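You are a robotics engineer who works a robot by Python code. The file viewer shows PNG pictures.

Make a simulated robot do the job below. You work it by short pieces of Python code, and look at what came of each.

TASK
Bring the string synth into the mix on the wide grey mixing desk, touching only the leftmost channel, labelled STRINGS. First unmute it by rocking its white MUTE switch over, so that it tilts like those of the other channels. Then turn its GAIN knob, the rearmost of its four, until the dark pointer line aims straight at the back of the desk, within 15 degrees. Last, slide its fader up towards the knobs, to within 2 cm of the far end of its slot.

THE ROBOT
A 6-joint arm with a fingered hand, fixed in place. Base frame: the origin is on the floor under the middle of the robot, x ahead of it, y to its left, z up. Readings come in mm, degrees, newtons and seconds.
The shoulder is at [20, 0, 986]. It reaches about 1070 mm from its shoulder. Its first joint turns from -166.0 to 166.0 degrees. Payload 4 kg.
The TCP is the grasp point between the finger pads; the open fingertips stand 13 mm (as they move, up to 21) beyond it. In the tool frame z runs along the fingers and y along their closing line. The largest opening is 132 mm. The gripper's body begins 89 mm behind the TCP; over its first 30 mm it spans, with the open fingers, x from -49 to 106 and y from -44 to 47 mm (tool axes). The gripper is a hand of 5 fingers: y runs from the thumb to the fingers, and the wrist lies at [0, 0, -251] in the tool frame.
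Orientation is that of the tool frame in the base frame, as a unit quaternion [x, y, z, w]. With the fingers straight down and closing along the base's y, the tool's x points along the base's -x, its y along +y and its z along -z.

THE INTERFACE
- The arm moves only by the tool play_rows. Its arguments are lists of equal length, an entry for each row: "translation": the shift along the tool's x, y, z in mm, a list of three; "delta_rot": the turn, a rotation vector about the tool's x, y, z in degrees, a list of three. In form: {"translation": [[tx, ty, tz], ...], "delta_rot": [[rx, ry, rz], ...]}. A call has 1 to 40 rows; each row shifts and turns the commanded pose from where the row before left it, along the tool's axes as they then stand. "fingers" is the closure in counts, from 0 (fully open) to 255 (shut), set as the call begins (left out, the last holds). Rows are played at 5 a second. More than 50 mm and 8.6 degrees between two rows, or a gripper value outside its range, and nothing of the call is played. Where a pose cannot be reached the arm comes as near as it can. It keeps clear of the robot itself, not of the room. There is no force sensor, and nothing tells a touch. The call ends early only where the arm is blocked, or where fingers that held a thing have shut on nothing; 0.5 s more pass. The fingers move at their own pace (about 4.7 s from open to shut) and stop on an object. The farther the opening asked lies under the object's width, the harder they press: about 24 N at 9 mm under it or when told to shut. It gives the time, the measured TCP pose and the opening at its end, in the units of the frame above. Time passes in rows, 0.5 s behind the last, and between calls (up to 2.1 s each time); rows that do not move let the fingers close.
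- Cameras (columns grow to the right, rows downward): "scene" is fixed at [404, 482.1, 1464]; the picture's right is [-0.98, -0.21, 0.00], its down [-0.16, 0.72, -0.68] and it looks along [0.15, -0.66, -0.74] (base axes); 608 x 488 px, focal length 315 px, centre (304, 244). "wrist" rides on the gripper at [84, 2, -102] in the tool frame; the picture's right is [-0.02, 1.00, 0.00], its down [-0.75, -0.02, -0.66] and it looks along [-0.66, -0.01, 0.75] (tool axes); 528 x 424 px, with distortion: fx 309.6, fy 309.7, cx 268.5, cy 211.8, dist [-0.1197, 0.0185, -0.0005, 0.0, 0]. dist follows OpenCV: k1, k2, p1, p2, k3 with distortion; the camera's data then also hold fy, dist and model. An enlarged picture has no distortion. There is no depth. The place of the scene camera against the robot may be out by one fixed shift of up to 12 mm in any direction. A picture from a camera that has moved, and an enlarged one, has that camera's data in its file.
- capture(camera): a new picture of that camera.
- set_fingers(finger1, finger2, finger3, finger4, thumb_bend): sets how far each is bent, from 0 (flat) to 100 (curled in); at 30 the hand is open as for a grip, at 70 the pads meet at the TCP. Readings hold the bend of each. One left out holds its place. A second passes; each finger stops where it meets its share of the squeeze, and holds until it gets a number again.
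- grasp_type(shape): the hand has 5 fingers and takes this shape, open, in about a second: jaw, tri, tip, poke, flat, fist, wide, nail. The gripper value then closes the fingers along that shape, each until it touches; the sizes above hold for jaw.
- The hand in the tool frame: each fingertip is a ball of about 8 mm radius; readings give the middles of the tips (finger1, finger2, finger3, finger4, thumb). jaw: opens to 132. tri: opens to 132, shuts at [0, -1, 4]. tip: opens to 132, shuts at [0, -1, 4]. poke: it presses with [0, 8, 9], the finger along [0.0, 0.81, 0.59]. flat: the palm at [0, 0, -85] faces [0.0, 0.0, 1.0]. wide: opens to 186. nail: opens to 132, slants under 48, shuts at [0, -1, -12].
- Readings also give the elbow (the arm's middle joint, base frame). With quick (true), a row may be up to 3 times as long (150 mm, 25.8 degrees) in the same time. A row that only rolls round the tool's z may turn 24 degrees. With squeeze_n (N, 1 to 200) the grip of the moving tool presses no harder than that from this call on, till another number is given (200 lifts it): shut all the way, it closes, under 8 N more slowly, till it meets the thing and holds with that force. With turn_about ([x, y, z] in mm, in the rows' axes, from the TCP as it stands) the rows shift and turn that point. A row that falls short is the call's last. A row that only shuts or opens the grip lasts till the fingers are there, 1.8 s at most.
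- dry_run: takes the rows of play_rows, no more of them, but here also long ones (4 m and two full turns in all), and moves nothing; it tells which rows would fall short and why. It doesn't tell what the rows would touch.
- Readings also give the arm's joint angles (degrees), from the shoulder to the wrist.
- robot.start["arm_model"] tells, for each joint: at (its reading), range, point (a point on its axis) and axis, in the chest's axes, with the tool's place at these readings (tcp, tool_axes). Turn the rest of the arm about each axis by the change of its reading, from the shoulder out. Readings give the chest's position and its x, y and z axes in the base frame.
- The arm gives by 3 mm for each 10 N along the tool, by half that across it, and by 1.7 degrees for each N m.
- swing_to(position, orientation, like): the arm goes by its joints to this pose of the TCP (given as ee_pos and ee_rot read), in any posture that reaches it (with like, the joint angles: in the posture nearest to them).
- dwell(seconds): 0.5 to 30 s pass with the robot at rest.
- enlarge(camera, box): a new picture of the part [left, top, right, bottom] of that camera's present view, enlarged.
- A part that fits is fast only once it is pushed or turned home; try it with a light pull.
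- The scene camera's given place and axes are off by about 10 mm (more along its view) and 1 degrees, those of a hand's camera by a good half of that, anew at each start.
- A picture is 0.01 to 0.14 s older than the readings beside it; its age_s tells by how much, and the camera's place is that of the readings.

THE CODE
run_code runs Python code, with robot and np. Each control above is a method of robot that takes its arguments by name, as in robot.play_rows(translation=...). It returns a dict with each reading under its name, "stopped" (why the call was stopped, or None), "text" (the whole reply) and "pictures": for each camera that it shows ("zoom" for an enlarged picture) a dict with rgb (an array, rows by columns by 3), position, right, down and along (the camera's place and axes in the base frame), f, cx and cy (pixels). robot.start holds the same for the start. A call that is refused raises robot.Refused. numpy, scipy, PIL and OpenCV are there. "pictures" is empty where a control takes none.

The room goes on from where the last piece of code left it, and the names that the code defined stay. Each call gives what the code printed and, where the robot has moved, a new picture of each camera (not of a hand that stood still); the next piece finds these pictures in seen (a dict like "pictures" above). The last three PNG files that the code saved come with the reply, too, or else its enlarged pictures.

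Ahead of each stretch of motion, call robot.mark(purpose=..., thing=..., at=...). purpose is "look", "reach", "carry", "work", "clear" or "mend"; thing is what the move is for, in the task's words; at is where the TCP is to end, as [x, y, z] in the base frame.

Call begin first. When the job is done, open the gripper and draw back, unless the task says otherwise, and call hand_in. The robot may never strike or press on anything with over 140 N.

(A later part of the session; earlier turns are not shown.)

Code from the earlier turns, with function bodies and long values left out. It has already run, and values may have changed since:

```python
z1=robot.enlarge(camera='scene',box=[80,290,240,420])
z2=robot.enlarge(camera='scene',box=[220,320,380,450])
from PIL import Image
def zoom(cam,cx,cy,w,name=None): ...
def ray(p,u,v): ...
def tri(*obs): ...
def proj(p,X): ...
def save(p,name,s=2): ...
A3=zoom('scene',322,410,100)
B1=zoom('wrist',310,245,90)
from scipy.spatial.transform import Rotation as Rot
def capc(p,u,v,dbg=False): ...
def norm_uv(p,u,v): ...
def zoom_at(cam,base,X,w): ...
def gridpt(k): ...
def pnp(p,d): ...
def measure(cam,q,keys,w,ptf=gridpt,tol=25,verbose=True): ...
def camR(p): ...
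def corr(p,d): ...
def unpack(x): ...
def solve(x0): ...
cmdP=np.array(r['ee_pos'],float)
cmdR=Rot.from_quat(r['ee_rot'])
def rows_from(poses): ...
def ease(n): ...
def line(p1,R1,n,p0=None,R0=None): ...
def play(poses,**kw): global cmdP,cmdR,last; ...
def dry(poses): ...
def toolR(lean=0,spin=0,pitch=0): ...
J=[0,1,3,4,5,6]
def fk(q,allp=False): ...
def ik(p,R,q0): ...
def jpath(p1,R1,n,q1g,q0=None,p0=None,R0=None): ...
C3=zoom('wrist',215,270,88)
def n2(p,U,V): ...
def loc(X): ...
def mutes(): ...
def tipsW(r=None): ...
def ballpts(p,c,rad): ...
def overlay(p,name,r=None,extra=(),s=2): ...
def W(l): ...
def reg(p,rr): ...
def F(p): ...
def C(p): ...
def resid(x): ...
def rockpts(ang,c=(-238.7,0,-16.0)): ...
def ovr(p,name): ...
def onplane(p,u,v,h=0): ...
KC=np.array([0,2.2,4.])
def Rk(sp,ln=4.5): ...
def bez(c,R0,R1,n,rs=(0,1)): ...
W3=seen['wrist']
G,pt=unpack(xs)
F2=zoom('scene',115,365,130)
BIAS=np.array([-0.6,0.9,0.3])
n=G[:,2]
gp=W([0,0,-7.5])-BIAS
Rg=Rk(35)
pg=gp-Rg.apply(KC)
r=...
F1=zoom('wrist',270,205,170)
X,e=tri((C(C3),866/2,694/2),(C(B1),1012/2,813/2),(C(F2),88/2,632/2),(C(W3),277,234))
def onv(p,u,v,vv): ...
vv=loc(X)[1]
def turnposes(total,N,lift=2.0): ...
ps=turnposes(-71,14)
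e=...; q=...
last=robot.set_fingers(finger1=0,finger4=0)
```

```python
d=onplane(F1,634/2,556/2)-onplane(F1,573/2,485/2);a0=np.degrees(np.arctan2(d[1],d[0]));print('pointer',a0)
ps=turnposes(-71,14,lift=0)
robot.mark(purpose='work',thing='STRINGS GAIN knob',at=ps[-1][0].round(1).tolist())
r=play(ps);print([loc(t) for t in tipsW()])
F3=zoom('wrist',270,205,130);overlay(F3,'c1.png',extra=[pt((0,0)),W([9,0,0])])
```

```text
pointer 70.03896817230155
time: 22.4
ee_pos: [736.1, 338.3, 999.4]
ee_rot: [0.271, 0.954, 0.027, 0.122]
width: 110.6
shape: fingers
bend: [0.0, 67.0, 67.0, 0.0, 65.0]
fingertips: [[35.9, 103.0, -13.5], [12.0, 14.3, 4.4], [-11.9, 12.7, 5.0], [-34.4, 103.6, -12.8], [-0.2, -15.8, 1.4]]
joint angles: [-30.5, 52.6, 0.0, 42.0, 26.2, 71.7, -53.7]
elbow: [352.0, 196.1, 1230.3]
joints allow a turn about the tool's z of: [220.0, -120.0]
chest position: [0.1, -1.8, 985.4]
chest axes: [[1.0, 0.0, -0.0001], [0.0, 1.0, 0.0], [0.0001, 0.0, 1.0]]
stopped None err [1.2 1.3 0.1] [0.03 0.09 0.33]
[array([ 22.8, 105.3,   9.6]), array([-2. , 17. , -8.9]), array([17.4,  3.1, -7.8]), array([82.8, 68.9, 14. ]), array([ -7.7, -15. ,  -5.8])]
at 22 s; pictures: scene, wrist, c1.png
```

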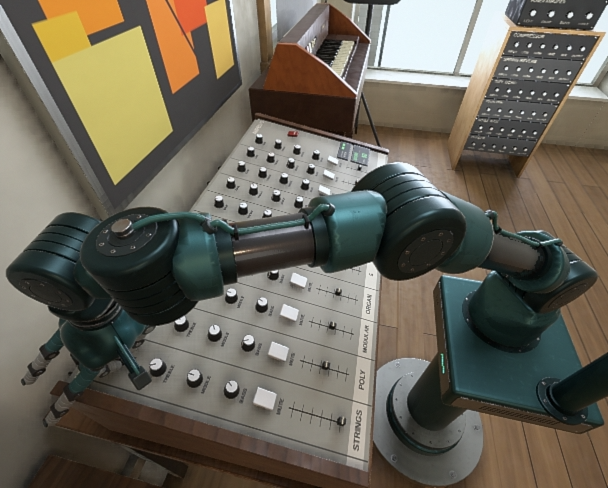

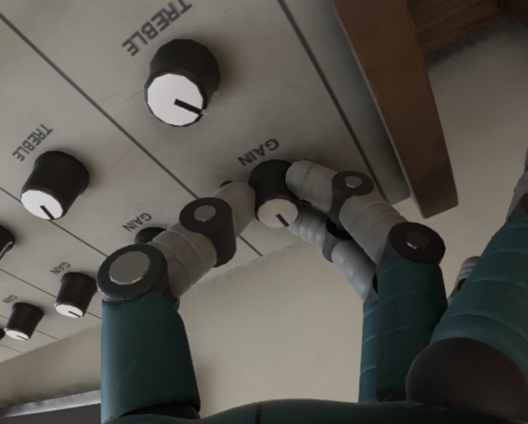

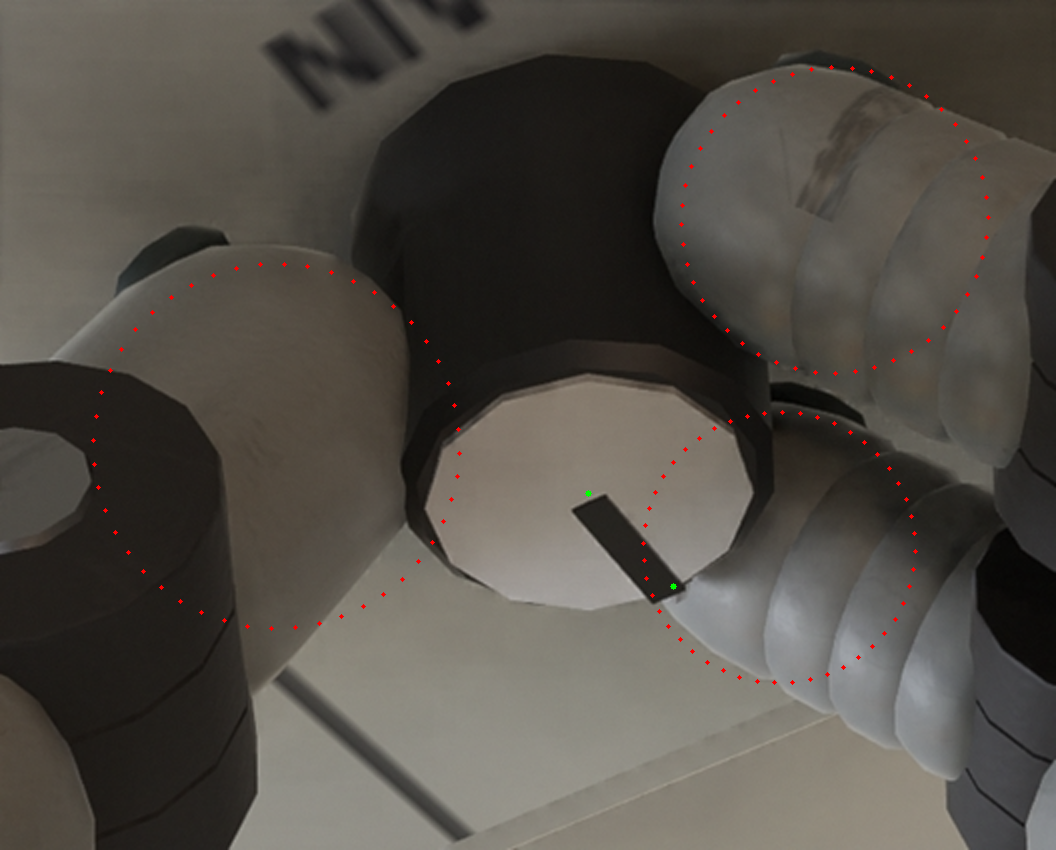

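```python
d=onplane(F3,669/2,597/2)-onplane(F3,589/2,502/2);print('pointer',np.degrees(np.arctan2(d[1],d[0])))
Ru=Rk(-36,6.5);pu=W([0,0,28])-Ru.apply(KC)
robot.mark(purpose='clear',thing='STRINGS GAIN knob',at=pu.round(1).tolist())
last=robot.set_fingers(finger2=56,finger3=56,thumb_bend=55);print(last['text']);print([loc(t) for t in tipsW()])
ft=np.array(last['fingertips'])
if ft[1,1]>22 and ft[2,1]>22 and ft[4,1]<-25:
    ps=line(pu,Ru,4);dry(ps);r=play(ps)
F3=zoom('wrist',270,165,130);overlay(F3,'c1.png',extra=[pt((0,0)),W([9,0,0])])
```

```text
pointer -1.8219260318223045
time: 23.7
ee_pos: [735.7, 338.7, 999.2]
ee_rot: [0.268, 0.955, 0.026, 0.121]
width: 127.6
shape: fingers
bend: [0.0, 57.0, 57.0, 0.0, 55.0]
fingertips: [[35.9, 103.0, -13.5], [12.2, 29.9, 5.0], [-11.7, 30.0, 5.4], [-34.4, 103.6, -12.8], [-0.8, -34.2, 3.5]]
joint angles: [-30.6, 52.6, 0.0, 41.9, 26.5, 71.8, -54.1]
elbow: [348.3, 195.8, 1227.1]
chest position: [0.1, -1.8, 985.4]
chest axes: [[1.0, 0.0, 0.0], [0.0, 1.0, 0.0], [0.0, 0.0, 1.0]]
[array([ 21.7, 105.9,   9.3]), array([ 5.4, 30.8, -9.3]), array([25.8, 18.5, -8. ]), array([82. , 69.9, 13.6]), array([-16.9, -30.7,  -8.4])]
every row is in reach
fingertips at the last pose, as now bent (base frame): [[748.0, 446.0, 1051.0], [735.0, 371.0, 1030.0], [754.0, 359.0, 1036.0], [805.0, 410.0, 1068.0], [711.0, 310.0, 1027.0]] max 12.3 0.7
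time: 24.9
ee_pos: [727.9, 339.3, 1034.4]
ee_rot: [0.269, 0.953, 0.03, 0.136]
width: 128.0
shape: fingers
bend: [0.0, 56.0, 56.0, 0.0, 55.0]
fingertips: [[35.9, 103.0, -13.5], [11.8, 31.1, 4.9], [-11.8, 30.8, 4.3], [-34.4, 103.6, -12.8], [-0.8, -34.2, 3.5]]
joint angles: [-32.2, 51.9, 0.0, 37.9, 35.8, 74.1, -62.2]
elbow: [344.4, 204.4, 1235.5]
joints allow a turn about the tool's z of: [250.0, -110.0]
chest position: [0.1, -1.8, 985.4]
chest axes: [[1.0, 0.0, 0.0], [0.0, 1.0, 0.0], [0.0, 0.0, 1.0]]
stopped None err [-0.1  1.4 -0. ] [-0.08  0.51  0.  ]
at 25 s; pictures: scene, wrist, c1.png
```

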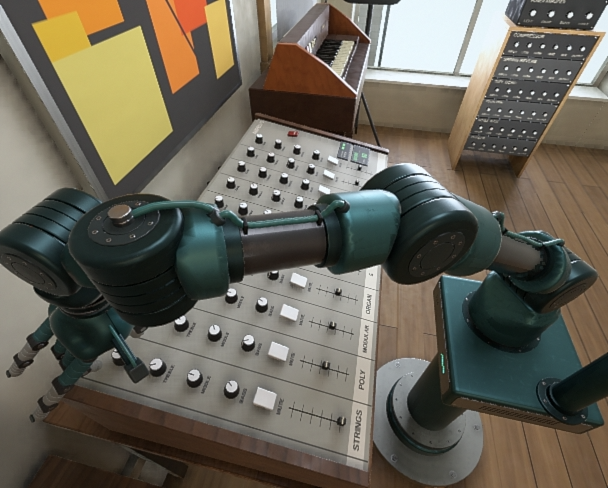

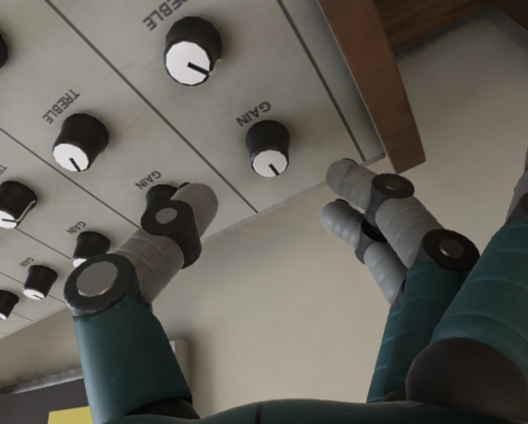

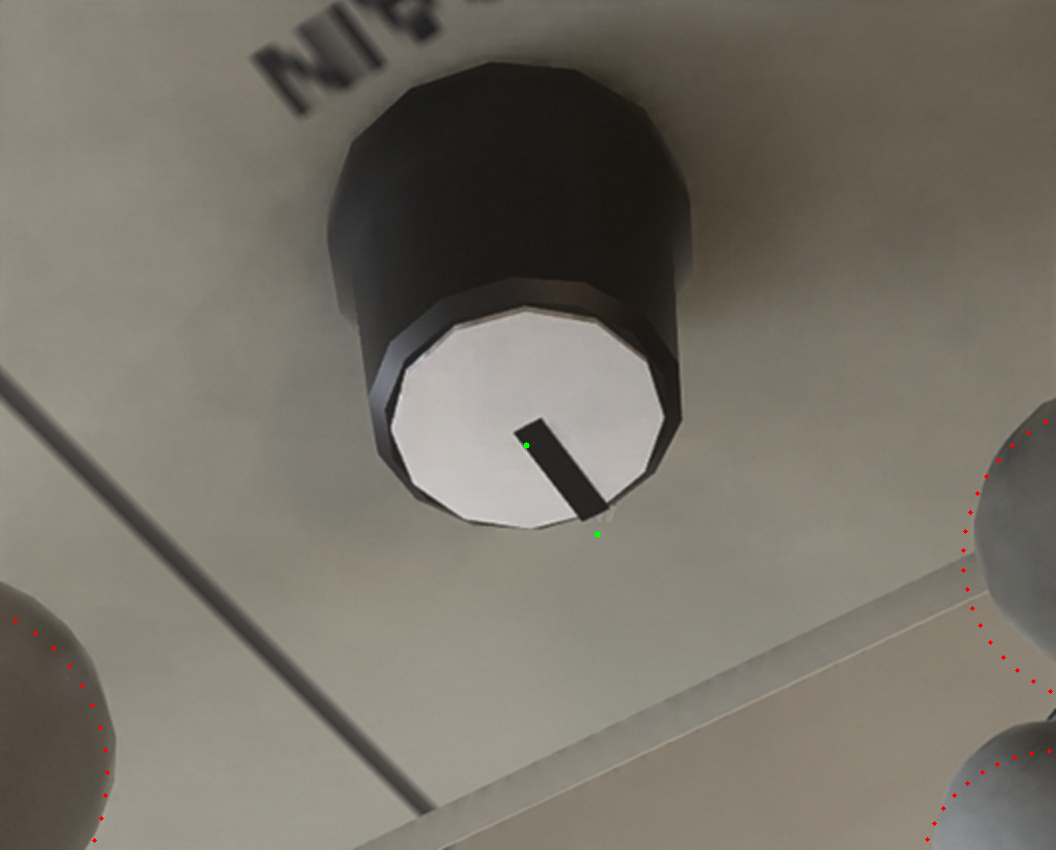

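```python
fc=loc((pt('fadR')+pt('fadL'))/2);print('fader',fc,'slot end',loc(pt('slot_end')),loc(pt('t1L')))
TH=np.array([0,-34.2,3.]);Rf=toolR(lean=16);BIAS=np.array([-0.4,1.1,0.3])
pf=W([fc[0]-30,0,-7])-Rf.apply(TH)-BIAS
ps=bez([cmdP,cmdP+n*30-G[:,0]*80,pf+n*120-G[:,0]*15,pf],cmdR,Rf,18,(0,0.85))
q=np.array(last['joint angles']);ok=True
for p,R in ps:
    q,e=ik(p,R,q);tt=[loc(p+R.apply(t)) for t in last['fingertips']];print(q[J].round(0),round(e,1),tt[4],min(t[2] for t in tt[:4]))
dry(ps)
```

```text
fader [-367.5    0.1   -6. ] slot end [-281.7    0.1  -23.1] [-288.7   14.1  -23. ]
[-32.  50.  42.  33.  72. -59.] 0.0 [-21.8 -31.5  28.4] 28.4
[-32.  47.  48.  26.  69. -54.] 0.0 [-31.9 -31.5  31.7] 32.2
[-32.  43.  55.  21.  66. -50.] 0.0 [-47.9 -31.2  36.3] 37.5
[-32.  39.  63.  16.  63. -47.] 0.0 [-69.  -30.4  41.6] 43.8
[-32.  35.  70.  12.  60. -45.] 0.0 [-94.4 -29.1  47.2] 50.5
[-33.  31.  77.   8.  57. -43.] 0.0 [-123.3  -27.4   52.6] 57.3
[-34.  27.  84.   6.  53. -43.] 0.0 [-154.9  -25.1   57.4] 63.7
[-35.  23.  90.   3.  50. -42.] 0.0 [-188.3  -22.5   61.4] 69.3
[-36.  20.  96.   1.  47. -42.] 0.0 [-222.7  -19.6   64.2] 73.7
[-38.  17. 102.  -1.  44. -42.] 0.0 [-257.2  -16.3   65.2] 76.4
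[-39.  14. 107.  -3.  42. -43.] 0.0 [-290.9  -13.    63.9] 76.8
[-41.  12. 112.  -4.  38. -43.] 0.0 [-322.7   -9.6   59.9] 74.3
[-43.  11. 116.  -5.  35. -43.] 0.0 [-351.3   -6.4   52.1] 68.0
[-45.  10. 120.  -5.  32. -43.] 0.0 [-375.    -3.7   39.9] 56.6
[-46.  11. 122.  -5.  28. -42.] 0.0 [-390.7   -1.9   23.6] 40.2
[-47.  12. 124.  -4.  25. -42.] 0.0 [-396.4   -1.2    7.2] 23.8
[-46.  13. 125.  -4.  24. -43.] 0.0 [-396.7   -1.    -3.9] 12.7
[-46.  14. 125.  -4.  23. -43.] 0.0 [-396.4   -1.    -7.8] 8.8
every row is in reach
fingertips at the last pose, as now bent (base frame): [[301.0, 467.0, 973.0], [330.0, 403.0, 941.0], [354.0, 403.0, 945.0], [370.0, 468.0, 986.0], [345.0, 340.0, 927.0]] max 36.5 3.5
at 25 s; pictures: scene, wrist
```

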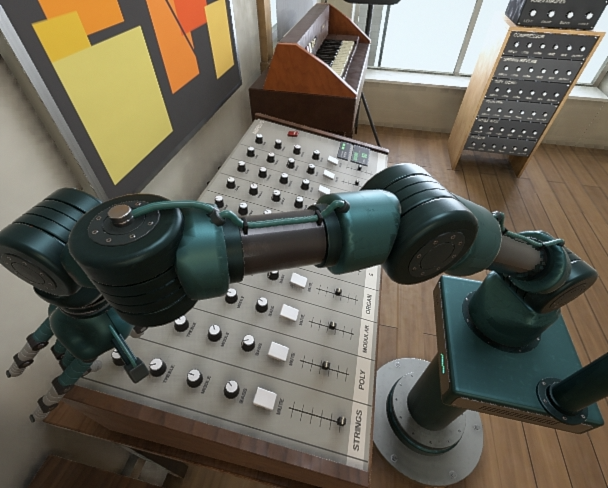

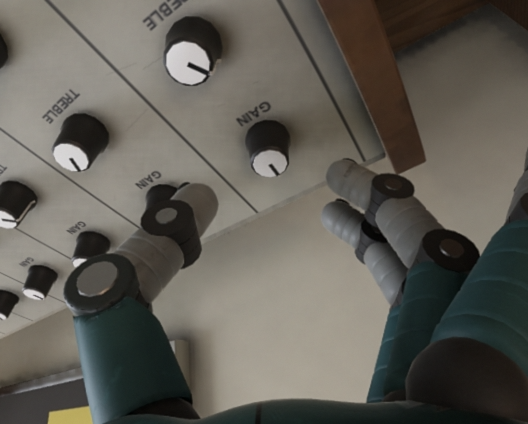

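```python
robot.mark(purpose='reach',thing='STRINGS fader',at=pf.round(1).tolist())
r=play(ps);print([loc(t) for t in tipsW()])
H1=zoom('wrist',200,215,200);overlay(H1,'c1.png',extra=[pt('fadR'),pt('fadL'),pt('slot_end'),pt('t6L'),pt('t5L'),pt('lab')])
```

```text
time: 28.9
ee_pos: [343.6, 371.4, 938.5]
ee_rot: [-0.013, 0.986, 0.14, 0.085]
width: 128.0
shape: fingers
bend: [0.0, 56.0, 56.0, 0.0, 55.0]
fingertips: [[35.9, 103.0, -13.5], [11.8, 31.1, 4.9], [-11.8, 30.8, 4.3], [-34.4, 103.6, -12.8], [-0.8, -34.2, 3.5]]
joint angles: [-45.9, 13.6, 0.0, 125.1, -4.7, 22.9, -43.0]
elbow: [120.8, 106.0, 1417.4]
joints allow a turn about the tool's z of: [210.0, -130.0]
chest position: [0.1, -1.8, 985.4]
chest axes: [[1.0, 0.0, 0.0], [0.0, 1.0, 0.0], [0.0, 0.0, 1.0]]
stopped None err [ 0.5  0.9 -0.6] [-0.16  0.17 -0.03]
[array([-432.7,  127. ,   46. ]), array([-408.6,   63.1,    8.3]), array([-385. ,   62.7,    8.7]), array([-362.4,  127.9,   45.4]), array([-396. ,    0. ,   -8.6])]
at 29 s; pictures: scene, wrist, c1.png
```

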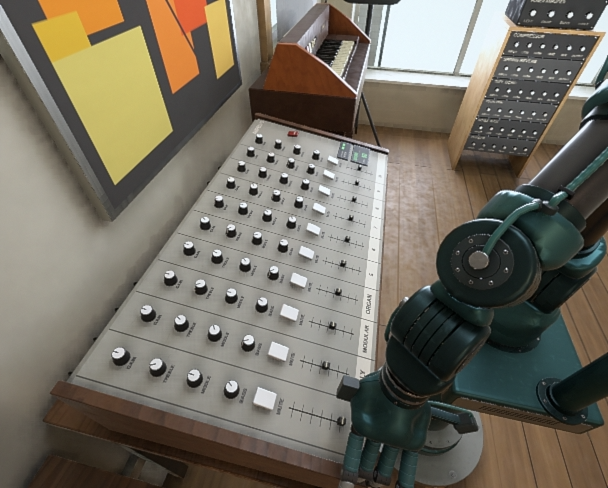

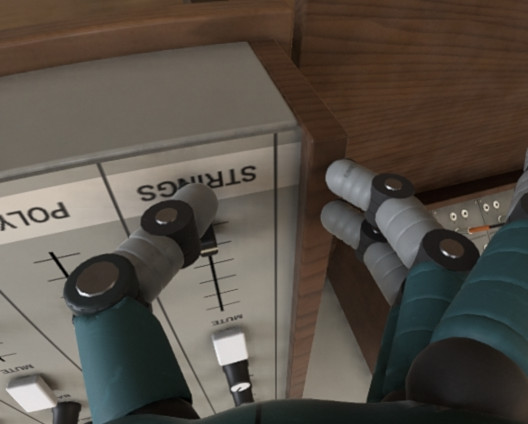

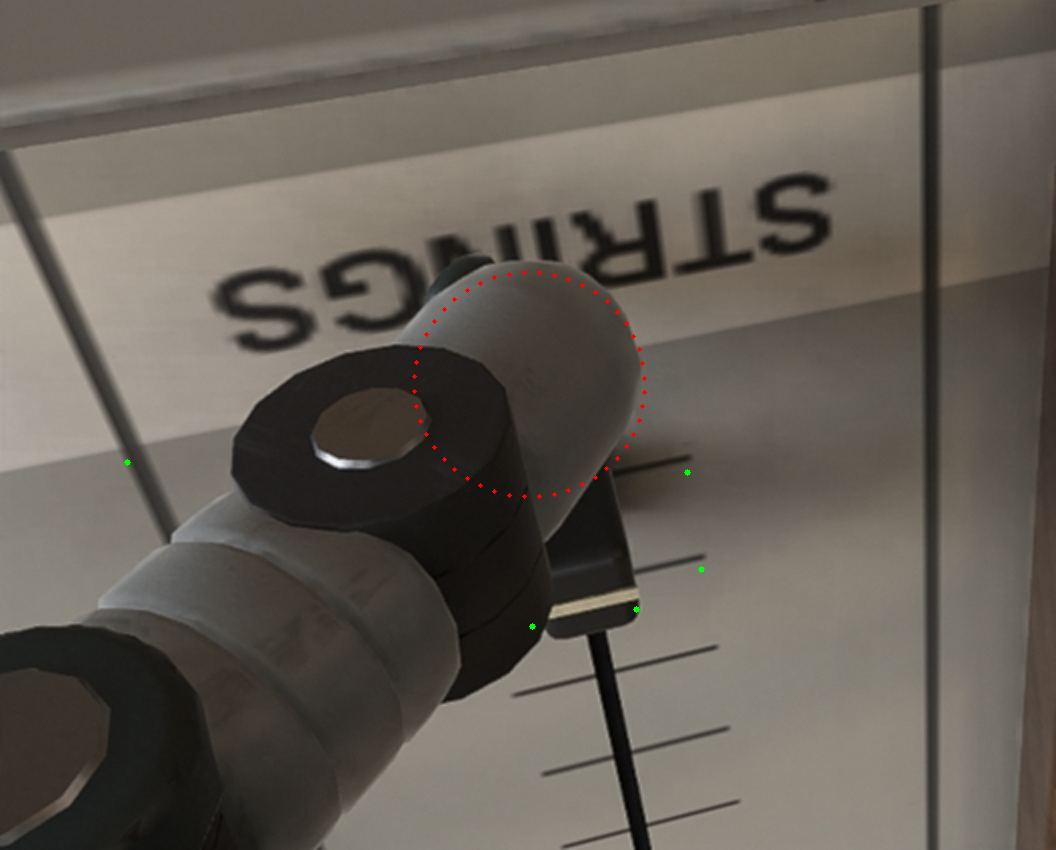

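```python
pe=cmdP+G[:,0]*88.5
robot.mark(purpose='work',thing='STRINGS fader',at=pe.round(1).tolist())
ps=line(pe,Rf,12);r=play(ps);print([loc(t) for t in tipsW()])
H1=zoom('wrist',200,215,200);overlay(H1,'c1.png',extra=[W([-289,5,-6]),pt('slot_end'),pt('t1L'),pt('t5L')])
```

```text
time: 31.8
ee_pos: [429.6, 371.5, 954.0]
ee_rot: [-0.013, 0.987, 0.139, 0.085]
width: 130.0
shape: fingers
bend: [0.0, 56.0, 56.0, 0.0, 57.0]
fingertips: [[35.9, 103.0, -13.5], [11.8, 31.1, 4.9], [-11.8, 30.8, 4.3], [-34.4, 103.6, -12.8], [0.1, -35.9, 4.6]]
joint angles: [-38.0, 18.9, 0.0, 113.5, -7.8, 29.8, -48.5]
elbow: [168.1, 113.3, 1404.3]
joints allow a turn about the tool's z of: [220.0, -120.0]
chest position: [0.1, -1.8, 985.4]
chest axes: [[1.0, 0.0, 0.0], [0.0, 1.0, 0.0], [0.0, 0.0, 1.0]]
stopped None err [-0.7  1.  -0.5] [-0.04  0.18 -0.04]
[array([-345.3,  127.2,   46.1]), array([-321.2,   63.2,    8.5]), array([-297.6,   62.8,    8.9]), array([-275. ,  128. ,   45.4]), array([-309.5,   -1.3,   -9.7])]
at 32 s; pictures: scene, wrist, c1.png
```

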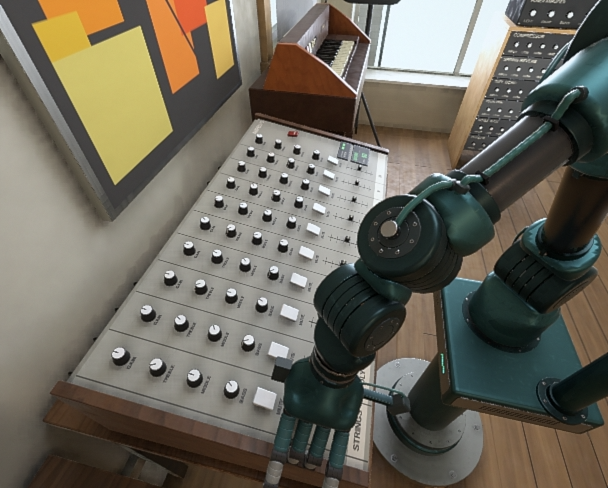

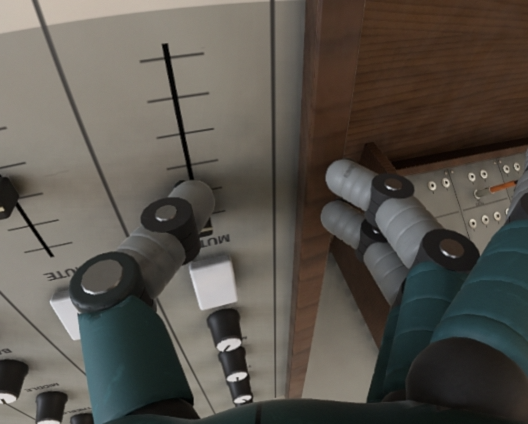

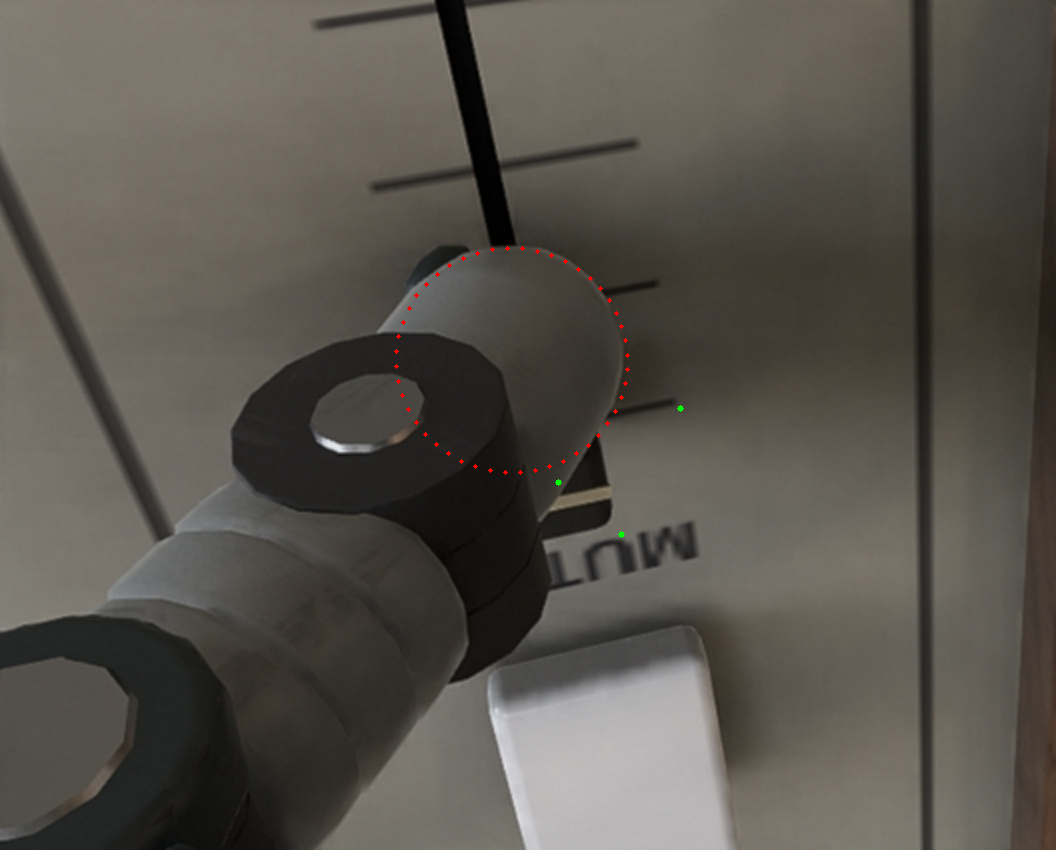

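```python
a=onplane(H1,611/2,493/2,-6);b=onplane(H1,677/2,402/2,-23);gap=(b[0]-a[0])+7.0;print(a,b,'cap centre to slot end',gap)
if gap<15:
    p1=cmdP-G[:,0]*16+n*35
    Re=toolR(lean=8);pend=np.array([370,320,1120.])
    robot.mark(purpose='clear',thing='STRINGS fader',at=pend.tolist())
    r=play(bez([cmdP,cmdP-G[:,0]*10+n*3,p1-n*15,p1],cmdR,cmdR,4))
    ps=jpath(pend,Re,9,last['joint angles']);T,D=rows_from(ps);d=robot.dry_run(translation=T,delta_rot=D);print(d['text'])
    if 'would fall short' not in d['text']: r=play(ps,fingers=0)
```

```text
[-294.49818491    4.8699417    -6.        ] [-289.46515366   13.90379189  -23.        ] cap centre to slot end 12.033031247045358
time: 33.0
ee_pos: [407.5, 371.3, 985.9]
ee_rot: [-0.013, 0.986, 0.14, 0.085]
width: 128.7
shape: fingers
bend: [0.0, 56.0, 56.0, 0.0, 55.0]
fingertips: [[35.9, 103.0, -13.5], [11.8, 31.1, 4.9], [-11.8, 30.8, 4.3], [-34.4, 103.6, -12.8], [-0.2, -35.4, 3.0]]
joint angles: [-39.7, 14.8, 0.0, 113.8, -7.5, 33.4, -46.7]
elbow: [139.8, 95.4, 1417.3]
joints allow a turn about the tool's z of: [210.0, -120.0]
chest position: [0.1, -1.8, 985.4]
chest axes: [[1.0, 0.0, 0.0], [0.0, 1.0, 0.0], [0.0, 0.0, 1.0]]
stopped None err [-0.9  0.8 -0.2] [-0.16  0.17 -0.03]
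ik [-43.5   3.4   0.  104.5   2.   59.3 -49.1] 0.0
every row is in reach
fingertips at the last pose, as now bent (base frame): [[331.0, 421.0, 1141.0], [358.0, 353.0, 1117.0], [382.0, 353.0, 1121.0], [400.0, 422.0, 1153.0], [371.0, 287.0, 1112.0]]
time: 35.2
ee_pos: [369.7, 320.3, 1121.1]
ee_rot: [-0.008, 0.993, 0.072, 0.089]
width: 131.3
shape: tri
bend: [1.0, 30.0, 30.0, 1.0, 30.0]
fingertips: [[34.5, 101.6, -12.0], [12.0, 73.5, 5.7], [-11.8, 74.2, 6.7], [-34.5, 103.6, -12.2], [-0.7, -75.7, 3.7]]
joint angles: [-43.3, 3.2, 0.0, 104.7, 1.8, 59.0, -49.3]
elbow: [67.2, 45.1, 1438.9]
joints allow a turn about the tool's z of: [220.0, -120.0]
chest position: [0.1, -1.8, 985.4]
chest axes: [[1.0, 0.0, 0.0], [0.0, 1.0, 0.0], [0.0, 0.0, 1.0]]
stopped None err [-0.3  0.3  1.1] [-0.3  -0.21 -0.18]
at 35 s; pictures: scene, wrist
```

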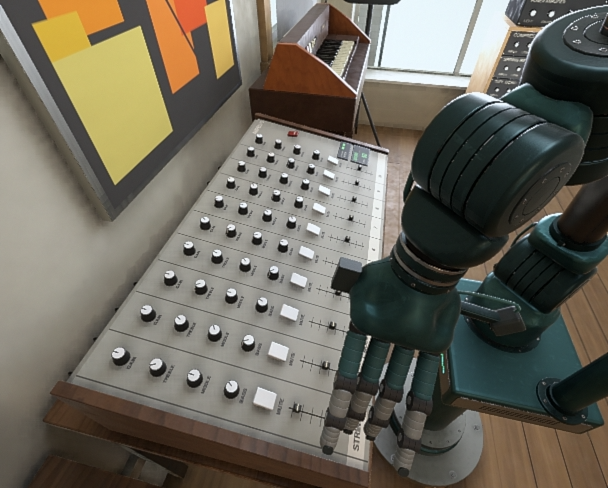

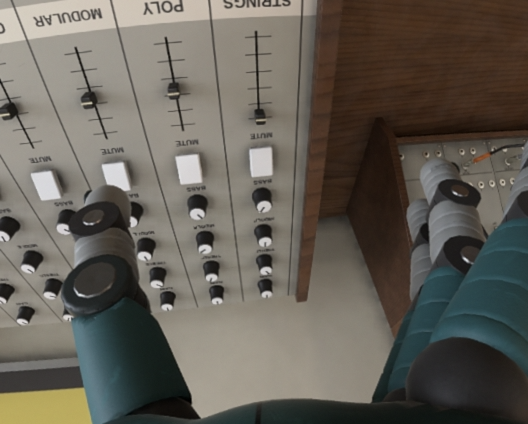

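```python
y1=robot.enlarge(camera='scene',box=[80,290,240,420])['pictures']['zoom'];y2=robot.enlarge(camera='scene',box=[220,320,380,450])['pictures']['zoom']
Image.fromarray(np.vstack([np.hstack([z1['pictures']['zoom']['rgb'],z2['pictures']['zoom']['rgb']]),np.hstack([y1['rgb'],y2['rgb']])]).astype(np.uint8)).save('c1.png')
K1=zoom('scene',290,400,100);overlay(K1,'c2.png',extra=[pt('slot_end'),W([-293.7,0,-6]),W([-301.7,0,-6])])
save(zoom('wrist',240,205,260),'c3.png')
```

```text
at 35 s; pictures: c1.png, c2.png, c3.png
```

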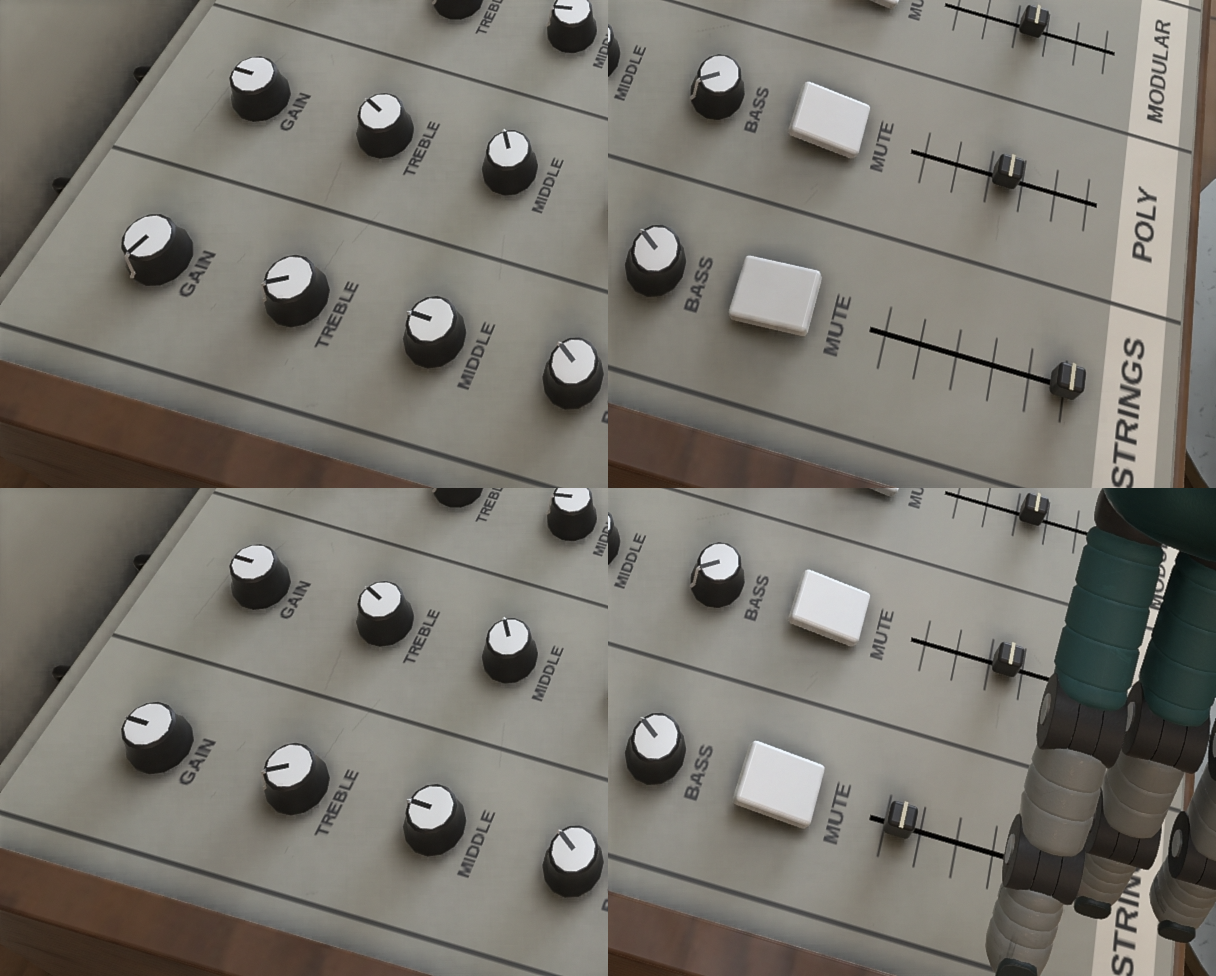

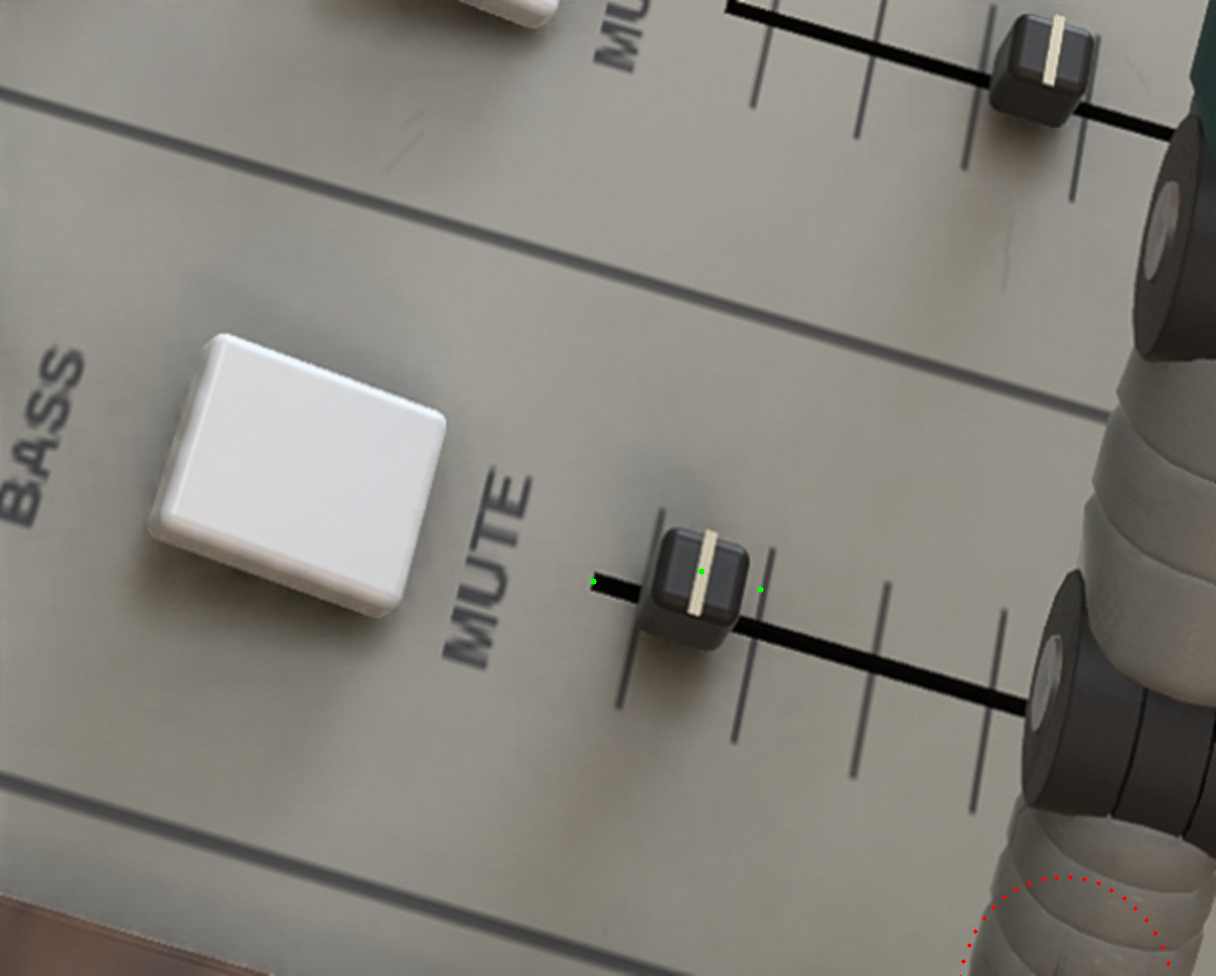

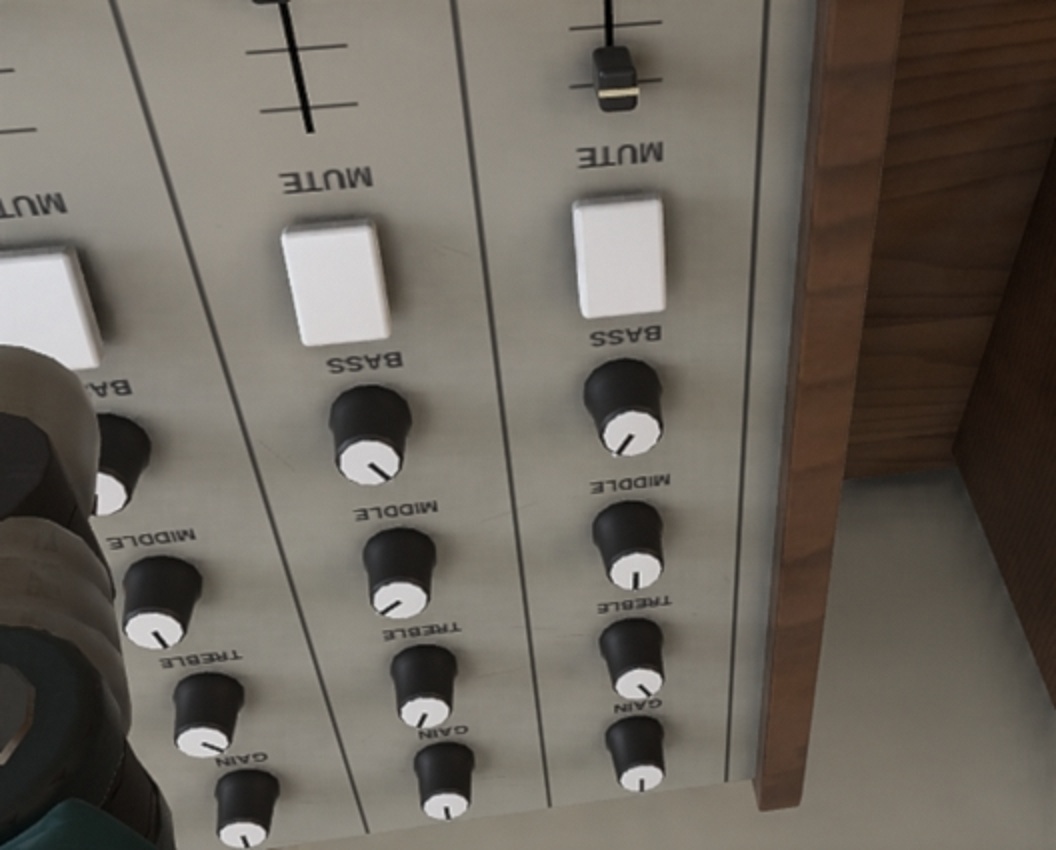

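Request:
hand_in()

```text
Handed in.
```

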